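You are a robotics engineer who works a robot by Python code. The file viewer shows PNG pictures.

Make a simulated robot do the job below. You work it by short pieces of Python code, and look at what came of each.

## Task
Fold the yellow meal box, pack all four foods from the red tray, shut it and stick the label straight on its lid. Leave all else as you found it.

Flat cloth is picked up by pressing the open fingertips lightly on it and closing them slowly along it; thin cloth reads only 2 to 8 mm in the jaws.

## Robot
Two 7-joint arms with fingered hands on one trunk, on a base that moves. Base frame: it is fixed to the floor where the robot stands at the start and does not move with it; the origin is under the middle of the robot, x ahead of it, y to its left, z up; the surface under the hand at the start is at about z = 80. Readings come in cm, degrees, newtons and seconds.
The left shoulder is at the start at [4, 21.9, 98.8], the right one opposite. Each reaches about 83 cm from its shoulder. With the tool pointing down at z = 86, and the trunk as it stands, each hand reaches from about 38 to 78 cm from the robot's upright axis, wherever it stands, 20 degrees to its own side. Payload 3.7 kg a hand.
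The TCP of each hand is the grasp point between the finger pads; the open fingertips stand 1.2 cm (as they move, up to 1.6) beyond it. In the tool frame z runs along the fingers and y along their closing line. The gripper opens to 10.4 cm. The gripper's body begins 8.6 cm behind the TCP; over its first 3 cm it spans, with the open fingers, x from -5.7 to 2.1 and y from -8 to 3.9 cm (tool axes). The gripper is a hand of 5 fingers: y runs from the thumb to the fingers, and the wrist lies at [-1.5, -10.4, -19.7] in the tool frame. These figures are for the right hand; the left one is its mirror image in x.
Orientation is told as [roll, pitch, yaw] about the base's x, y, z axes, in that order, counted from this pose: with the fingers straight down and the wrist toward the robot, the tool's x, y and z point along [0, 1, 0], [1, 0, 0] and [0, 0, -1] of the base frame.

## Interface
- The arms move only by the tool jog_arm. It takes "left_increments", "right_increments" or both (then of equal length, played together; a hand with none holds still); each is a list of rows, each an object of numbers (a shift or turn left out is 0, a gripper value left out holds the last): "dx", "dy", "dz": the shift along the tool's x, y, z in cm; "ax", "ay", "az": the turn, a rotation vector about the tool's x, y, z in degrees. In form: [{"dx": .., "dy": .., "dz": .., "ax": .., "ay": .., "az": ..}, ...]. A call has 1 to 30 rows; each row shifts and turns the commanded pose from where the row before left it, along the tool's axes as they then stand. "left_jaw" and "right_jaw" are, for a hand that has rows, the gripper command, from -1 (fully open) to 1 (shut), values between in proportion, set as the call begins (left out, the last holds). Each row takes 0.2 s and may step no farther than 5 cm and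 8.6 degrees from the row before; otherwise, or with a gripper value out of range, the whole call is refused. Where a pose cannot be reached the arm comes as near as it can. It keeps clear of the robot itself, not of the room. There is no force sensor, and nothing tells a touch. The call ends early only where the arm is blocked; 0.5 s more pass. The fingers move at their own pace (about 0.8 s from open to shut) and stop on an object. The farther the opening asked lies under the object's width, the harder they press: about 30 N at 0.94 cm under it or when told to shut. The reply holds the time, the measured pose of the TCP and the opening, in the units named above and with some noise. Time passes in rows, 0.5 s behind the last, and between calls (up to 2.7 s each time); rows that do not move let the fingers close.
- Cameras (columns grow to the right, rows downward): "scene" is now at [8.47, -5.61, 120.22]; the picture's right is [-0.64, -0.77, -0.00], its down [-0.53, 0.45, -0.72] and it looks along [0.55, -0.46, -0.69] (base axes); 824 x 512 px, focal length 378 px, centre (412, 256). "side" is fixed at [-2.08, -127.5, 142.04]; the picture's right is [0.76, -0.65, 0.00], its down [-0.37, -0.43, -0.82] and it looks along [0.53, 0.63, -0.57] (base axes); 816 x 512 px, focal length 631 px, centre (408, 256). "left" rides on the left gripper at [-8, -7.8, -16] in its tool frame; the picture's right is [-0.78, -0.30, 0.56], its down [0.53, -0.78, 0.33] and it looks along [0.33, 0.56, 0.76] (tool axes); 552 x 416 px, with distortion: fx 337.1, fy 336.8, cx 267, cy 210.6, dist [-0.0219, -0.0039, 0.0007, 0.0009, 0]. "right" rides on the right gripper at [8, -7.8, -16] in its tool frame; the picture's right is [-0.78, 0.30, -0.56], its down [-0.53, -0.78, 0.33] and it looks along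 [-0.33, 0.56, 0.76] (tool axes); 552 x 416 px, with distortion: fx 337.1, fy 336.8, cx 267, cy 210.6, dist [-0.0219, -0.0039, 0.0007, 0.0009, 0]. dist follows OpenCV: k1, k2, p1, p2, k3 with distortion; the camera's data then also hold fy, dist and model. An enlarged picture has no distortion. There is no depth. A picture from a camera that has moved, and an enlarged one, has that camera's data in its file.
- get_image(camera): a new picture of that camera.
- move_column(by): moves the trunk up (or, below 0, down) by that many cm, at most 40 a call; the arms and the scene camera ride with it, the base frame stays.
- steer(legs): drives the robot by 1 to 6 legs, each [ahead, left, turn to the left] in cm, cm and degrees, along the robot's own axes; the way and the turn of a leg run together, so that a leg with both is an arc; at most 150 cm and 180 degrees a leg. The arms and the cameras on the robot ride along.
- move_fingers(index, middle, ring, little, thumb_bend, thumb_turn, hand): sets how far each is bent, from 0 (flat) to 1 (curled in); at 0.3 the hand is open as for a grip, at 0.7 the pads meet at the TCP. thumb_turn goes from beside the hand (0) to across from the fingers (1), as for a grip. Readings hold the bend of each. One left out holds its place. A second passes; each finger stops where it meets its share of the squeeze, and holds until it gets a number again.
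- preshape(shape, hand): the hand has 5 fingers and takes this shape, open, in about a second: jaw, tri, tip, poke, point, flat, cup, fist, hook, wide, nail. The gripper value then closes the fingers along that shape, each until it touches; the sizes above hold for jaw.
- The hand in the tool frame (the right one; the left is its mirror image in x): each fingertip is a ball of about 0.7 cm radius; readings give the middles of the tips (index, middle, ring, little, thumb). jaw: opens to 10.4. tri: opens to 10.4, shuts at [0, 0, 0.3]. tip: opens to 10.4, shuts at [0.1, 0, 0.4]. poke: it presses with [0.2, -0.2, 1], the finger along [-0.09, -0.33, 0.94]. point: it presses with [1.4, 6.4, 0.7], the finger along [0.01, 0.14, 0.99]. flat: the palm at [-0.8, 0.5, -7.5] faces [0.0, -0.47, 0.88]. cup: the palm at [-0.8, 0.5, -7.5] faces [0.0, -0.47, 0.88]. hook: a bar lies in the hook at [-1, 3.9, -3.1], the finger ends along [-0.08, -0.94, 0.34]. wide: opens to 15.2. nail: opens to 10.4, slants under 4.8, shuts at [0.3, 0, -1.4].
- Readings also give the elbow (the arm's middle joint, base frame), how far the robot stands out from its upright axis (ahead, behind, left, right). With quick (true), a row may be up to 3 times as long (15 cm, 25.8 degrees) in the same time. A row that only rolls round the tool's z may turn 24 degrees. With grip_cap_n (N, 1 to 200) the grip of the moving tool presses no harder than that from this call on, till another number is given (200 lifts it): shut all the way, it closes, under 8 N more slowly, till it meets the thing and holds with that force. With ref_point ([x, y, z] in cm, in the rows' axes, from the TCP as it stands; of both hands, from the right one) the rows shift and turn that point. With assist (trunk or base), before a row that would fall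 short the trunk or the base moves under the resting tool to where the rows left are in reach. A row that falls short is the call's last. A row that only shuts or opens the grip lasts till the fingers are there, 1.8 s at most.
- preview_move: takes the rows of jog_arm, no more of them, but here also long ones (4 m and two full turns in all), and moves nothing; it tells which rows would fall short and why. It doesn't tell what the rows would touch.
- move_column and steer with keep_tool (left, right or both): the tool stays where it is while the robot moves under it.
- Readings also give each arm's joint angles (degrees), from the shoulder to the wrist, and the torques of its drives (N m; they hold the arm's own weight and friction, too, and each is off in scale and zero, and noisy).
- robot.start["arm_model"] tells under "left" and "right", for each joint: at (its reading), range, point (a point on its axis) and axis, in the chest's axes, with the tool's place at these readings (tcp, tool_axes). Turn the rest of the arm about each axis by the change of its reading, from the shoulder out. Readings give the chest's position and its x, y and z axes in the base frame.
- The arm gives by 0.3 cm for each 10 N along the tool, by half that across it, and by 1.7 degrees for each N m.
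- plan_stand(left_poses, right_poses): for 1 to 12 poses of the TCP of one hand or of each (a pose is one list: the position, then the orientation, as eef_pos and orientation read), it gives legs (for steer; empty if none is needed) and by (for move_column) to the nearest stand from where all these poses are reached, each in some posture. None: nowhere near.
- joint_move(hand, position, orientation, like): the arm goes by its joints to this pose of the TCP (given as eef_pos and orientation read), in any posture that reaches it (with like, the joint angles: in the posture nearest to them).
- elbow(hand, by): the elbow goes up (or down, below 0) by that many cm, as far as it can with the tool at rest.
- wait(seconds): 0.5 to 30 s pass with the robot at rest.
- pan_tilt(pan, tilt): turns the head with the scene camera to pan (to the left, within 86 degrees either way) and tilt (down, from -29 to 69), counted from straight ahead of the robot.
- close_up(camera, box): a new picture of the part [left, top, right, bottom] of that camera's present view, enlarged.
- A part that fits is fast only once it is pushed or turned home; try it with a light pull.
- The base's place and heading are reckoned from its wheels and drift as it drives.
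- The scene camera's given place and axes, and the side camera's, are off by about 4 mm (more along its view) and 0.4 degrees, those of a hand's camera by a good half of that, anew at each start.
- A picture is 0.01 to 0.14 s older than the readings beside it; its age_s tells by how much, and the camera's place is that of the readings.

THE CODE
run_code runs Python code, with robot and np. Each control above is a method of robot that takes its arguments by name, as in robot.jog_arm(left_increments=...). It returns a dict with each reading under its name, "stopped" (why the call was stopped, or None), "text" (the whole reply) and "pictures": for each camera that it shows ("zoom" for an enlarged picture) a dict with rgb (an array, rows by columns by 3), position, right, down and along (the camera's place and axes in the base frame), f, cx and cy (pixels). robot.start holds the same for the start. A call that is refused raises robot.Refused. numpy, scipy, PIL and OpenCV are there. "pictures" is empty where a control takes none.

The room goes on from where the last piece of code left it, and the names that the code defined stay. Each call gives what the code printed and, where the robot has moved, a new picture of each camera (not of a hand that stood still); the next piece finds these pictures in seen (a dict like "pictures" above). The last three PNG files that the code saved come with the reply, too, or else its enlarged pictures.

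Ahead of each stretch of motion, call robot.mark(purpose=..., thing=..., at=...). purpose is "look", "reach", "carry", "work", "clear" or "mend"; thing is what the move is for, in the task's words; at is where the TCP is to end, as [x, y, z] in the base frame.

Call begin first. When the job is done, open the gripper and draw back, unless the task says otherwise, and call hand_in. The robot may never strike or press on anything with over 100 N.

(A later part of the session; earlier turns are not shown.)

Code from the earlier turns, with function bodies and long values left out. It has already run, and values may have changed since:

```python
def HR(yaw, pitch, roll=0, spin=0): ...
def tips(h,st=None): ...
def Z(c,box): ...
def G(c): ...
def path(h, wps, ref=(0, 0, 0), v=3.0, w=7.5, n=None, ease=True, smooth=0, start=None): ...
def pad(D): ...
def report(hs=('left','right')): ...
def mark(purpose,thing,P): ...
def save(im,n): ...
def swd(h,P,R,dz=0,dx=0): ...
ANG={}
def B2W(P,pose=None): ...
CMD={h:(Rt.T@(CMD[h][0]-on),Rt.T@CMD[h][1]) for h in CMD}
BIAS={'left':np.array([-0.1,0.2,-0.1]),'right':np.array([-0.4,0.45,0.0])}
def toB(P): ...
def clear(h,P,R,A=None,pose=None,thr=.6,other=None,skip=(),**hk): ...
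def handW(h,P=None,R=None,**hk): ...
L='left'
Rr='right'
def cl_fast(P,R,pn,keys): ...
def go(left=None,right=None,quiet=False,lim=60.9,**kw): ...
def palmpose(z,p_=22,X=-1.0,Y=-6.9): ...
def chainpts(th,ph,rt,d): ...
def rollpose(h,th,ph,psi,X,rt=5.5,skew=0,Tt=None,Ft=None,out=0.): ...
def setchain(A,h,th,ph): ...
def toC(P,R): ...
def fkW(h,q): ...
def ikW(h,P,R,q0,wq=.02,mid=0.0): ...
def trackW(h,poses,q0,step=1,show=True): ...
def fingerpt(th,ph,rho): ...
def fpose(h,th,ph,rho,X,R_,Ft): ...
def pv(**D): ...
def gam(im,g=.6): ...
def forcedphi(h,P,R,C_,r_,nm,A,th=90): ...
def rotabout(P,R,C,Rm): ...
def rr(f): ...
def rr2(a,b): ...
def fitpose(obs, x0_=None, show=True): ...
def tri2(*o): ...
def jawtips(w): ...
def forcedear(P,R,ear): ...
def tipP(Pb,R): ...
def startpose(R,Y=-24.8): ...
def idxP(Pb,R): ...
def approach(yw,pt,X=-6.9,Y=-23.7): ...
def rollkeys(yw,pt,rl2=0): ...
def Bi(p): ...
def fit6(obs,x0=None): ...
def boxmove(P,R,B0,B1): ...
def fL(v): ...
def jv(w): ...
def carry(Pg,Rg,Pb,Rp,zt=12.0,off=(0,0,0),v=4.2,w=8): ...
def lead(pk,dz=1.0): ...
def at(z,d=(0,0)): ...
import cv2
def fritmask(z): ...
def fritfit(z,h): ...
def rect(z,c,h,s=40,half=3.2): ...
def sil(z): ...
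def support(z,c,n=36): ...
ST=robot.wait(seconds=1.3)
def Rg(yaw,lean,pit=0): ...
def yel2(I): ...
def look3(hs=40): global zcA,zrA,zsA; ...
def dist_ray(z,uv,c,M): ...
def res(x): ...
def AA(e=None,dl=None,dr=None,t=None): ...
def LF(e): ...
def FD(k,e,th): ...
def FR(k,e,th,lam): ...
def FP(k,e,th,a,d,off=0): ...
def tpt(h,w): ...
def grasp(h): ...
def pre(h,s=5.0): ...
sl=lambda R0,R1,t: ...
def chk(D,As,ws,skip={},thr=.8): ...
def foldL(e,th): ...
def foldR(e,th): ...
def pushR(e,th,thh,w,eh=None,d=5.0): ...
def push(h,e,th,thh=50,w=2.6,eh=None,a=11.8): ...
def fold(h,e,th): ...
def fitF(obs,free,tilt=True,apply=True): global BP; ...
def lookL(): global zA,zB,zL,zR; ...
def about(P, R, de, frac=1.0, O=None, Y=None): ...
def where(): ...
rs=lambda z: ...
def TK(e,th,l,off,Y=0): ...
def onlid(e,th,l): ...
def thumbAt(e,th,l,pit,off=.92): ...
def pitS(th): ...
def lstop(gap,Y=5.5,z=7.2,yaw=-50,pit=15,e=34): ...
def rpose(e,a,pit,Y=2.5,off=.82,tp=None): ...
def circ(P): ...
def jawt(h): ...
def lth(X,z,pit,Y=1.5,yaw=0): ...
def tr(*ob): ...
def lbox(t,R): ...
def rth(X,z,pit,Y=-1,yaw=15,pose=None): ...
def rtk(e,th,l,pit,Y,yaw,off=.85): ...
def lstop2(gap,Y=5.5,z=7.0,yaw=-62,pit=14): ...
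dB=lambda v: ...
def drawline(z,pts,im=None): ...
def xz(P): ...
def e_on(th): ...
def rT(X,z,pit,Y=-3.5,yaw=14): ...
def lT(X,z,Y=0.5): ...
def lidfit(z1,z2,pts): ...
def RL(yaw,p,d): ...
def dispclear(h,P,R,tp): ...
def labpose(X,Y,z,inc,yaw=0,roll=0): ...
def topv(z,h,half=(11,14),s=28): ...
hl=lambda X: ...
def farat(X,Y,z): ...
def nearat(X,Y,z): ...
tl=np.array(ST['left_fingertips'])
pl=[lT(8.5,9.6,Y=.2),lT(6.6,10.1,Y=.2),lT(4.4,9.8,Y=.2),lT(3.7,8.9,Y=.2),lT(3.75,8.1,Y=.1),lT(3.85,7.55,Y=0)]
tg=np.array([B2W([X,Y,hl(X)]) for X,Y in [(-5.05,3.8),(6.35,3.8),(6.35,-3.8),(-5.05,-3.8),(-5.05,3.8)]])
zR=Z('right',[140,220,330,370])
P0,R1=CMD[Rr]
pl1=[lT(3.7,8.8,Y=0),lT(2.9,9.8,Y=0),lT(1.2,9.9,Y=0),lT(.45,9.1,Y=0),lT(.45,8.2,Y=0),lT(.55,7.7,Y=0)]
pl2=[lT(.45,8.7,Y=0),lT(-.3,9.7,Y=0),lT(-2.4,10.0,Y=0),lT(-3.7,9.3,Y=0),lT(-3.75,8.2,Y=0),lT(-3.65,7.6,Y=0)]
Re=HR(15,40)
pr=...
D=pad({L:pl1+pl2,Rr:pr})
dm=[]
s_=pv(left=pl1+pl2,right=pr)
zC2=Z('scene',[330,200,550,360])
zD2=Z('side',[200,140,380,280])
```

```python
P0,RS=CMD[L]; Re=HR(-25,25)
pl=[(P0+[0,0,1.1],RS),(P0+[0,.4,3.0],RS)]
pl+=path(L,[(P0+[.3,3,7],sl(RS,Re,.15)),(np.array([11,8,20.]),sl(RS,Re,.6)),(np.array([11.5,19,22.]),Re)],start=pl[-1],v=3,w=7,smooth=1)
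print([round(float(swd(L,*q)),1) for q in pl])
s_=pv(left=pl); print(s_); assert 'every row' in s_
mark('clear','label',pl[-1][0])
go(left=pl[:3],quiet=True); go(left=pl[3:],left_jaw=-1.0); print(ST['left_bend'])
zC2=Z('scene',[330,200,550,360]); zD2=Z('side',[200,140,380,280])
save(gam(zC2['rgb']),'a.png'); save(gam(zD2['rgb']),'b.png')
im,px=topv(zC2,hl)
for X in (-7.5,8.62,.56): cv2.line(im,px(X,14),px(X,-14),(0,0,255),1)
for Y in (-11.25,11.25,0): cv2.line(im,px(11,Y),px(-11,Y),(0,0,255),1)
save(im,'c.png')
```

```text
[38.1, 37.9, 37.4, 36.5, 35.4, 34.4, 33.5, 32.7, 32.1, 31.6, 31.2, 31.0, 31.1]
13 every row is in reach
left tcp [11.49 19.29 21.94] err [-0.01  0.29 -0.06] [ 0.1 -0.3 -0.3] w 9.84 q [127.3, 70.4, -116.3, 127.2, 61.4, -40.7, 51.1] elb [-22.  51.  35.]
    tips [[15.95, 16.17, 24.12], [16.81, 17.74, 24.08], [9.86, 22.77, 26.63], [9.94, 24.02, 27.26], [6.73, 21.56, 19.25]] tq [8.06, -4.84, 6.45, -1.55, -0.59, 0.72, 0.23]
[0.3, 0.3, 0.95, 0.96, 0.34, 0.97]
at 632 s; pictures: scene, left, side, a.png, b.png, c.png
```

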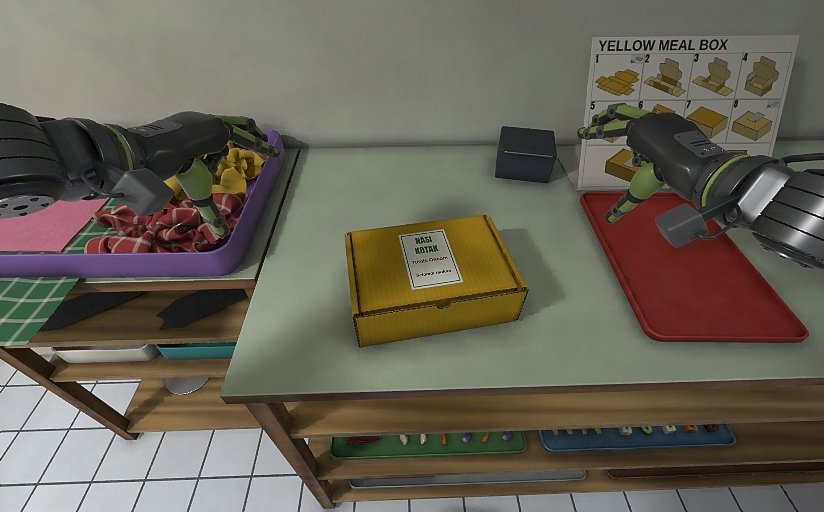

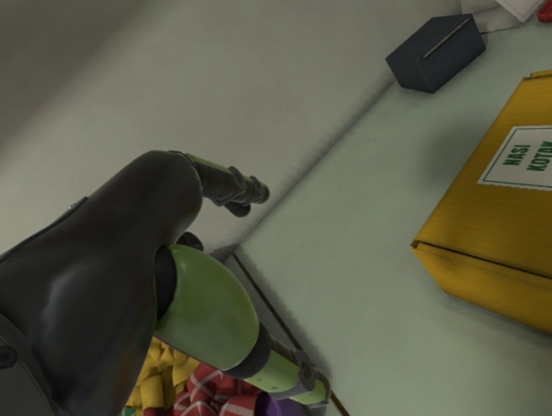

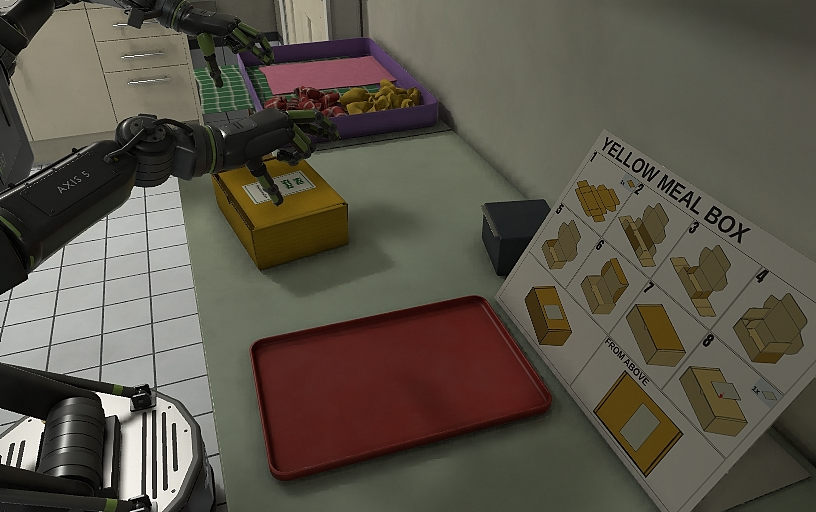

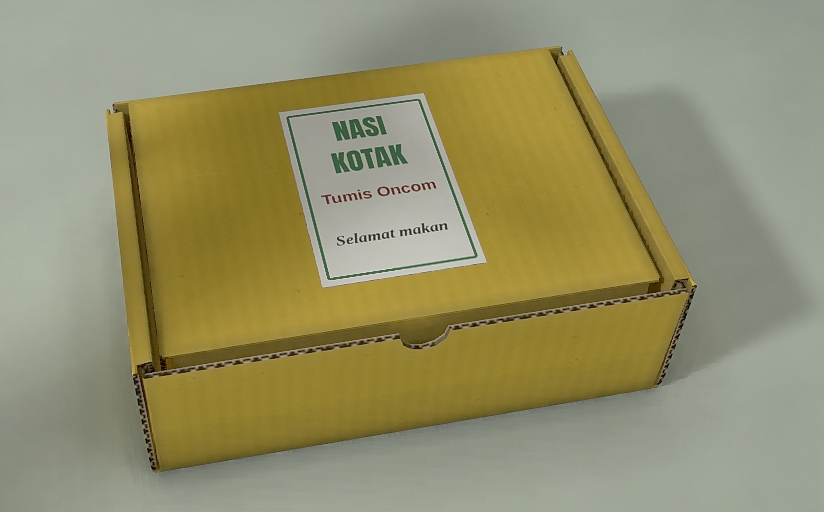

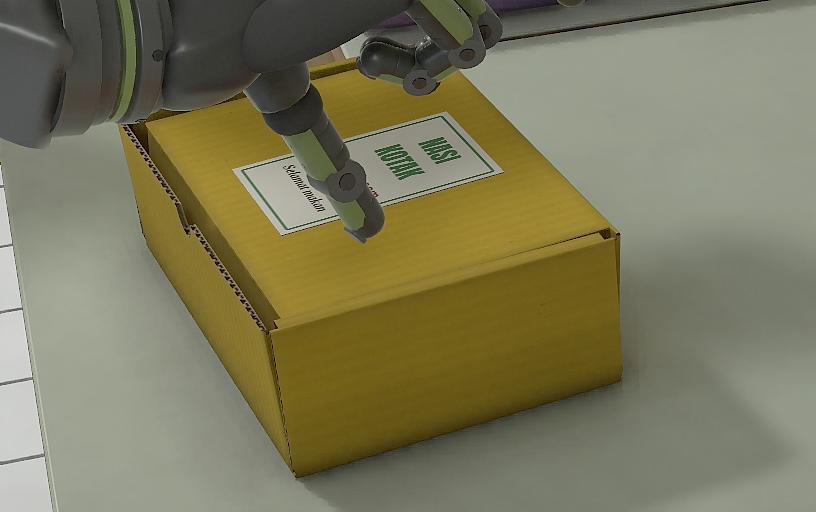

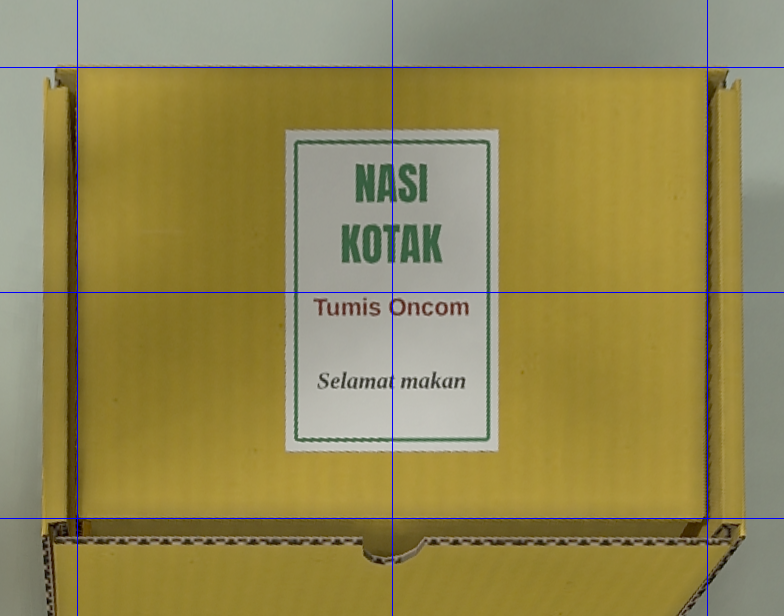

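```python
zC3=Z('scene',[330,200,550,360]); zD3=Z('side',[200,140,380,280])
print('change since last',np.abs(cv2.GaussianBlur(zC3['rgb'],(7,7),0).astype(int)-cv2.GaussianBlur(zC2['rgb'],(7,7),0)).mean().round(2))
K={}
for k,a,b in [('fl',(278,112),(444,111)),('fr',(424,93),(503,173)),('nl',(322,288),(232,169)),('nr',(486,263),(281,236)),('lid front left',(161,358),(146,123))]:
    X,r=tr((zC3,a),(zD3,b)); K[k]=toB(X); print(k,K[k].round(2),r)
print('centre',np.mean([K[k] for k in ('fl','fr','nl','nr')],0).round(2),'yaw',np.degrees(np.arctan2(*(K['fl']+K['fr']-K['nl']-K['nr'])[[1,0]])).round(2))
s0=robot.start['pictures']['side']['rgb']; s1=G('side')['rgb']
save(np.vstack([gam(s0),gam(s1)]),'a.png'); save(gam(zC3['rgb']),'b.png')
```

```text
change since last 0.29
fl [6.24 3.86 8.09] [0.05, 0.05]
fr [ 6.29 -3.79  8.03] [0.04, 0.04]
nl [-5.06  3.84  7.69] [0.01, 0.01]
nr [-5.06 -3.76  7.65] [0.01, 0.01]
lid front left [-7.31 11.27  7.5 ] [0.03, 0.03]
centre [0.6  0.04 7.87] yaw -0.0
at 632 s; pictures: a.png, b.png
```

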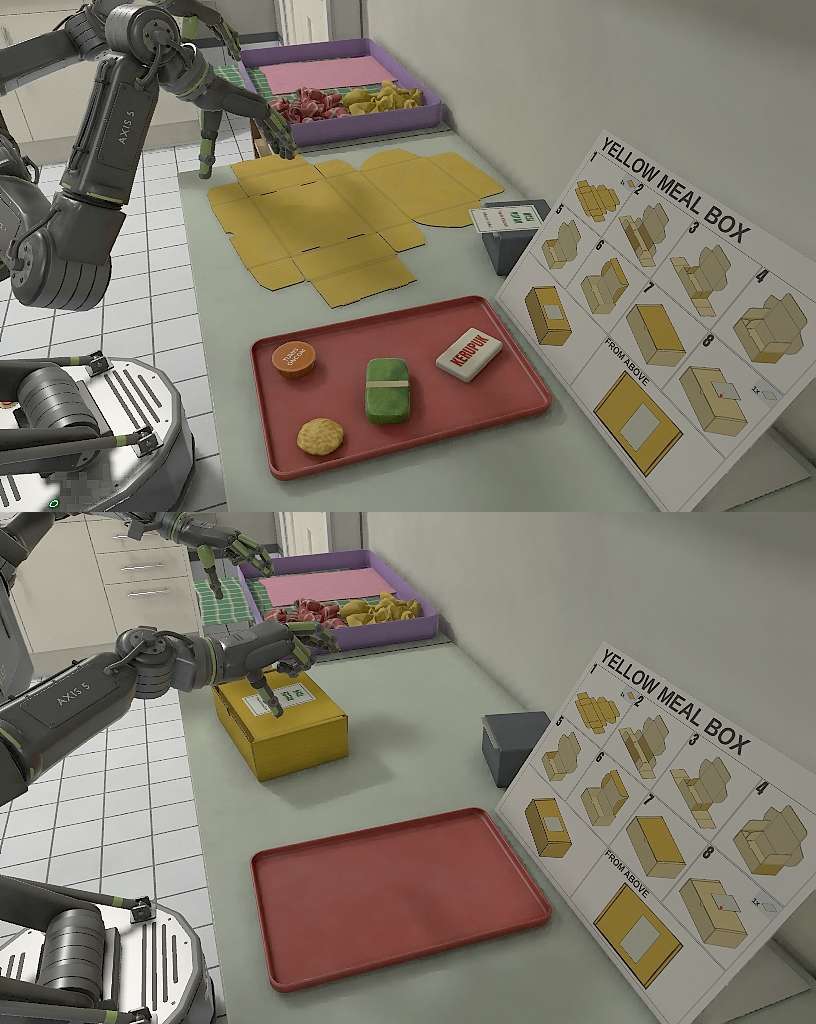

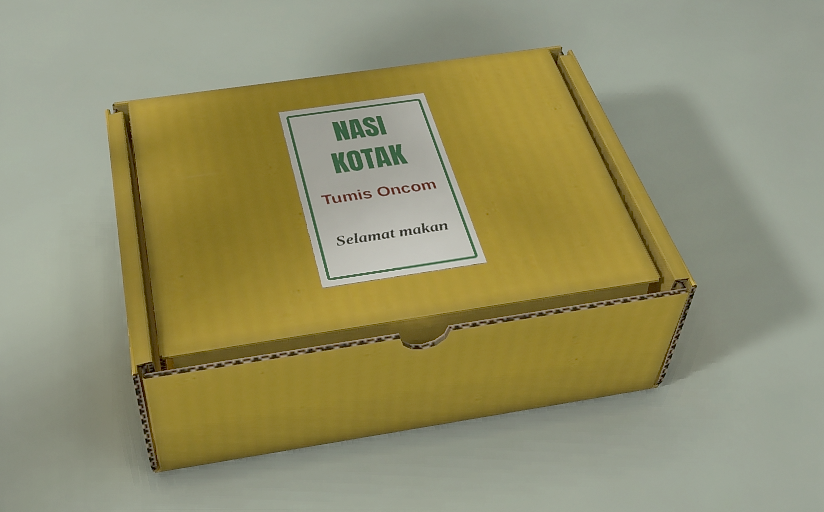

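Request:
hand_in()

```text
Handed in.
```

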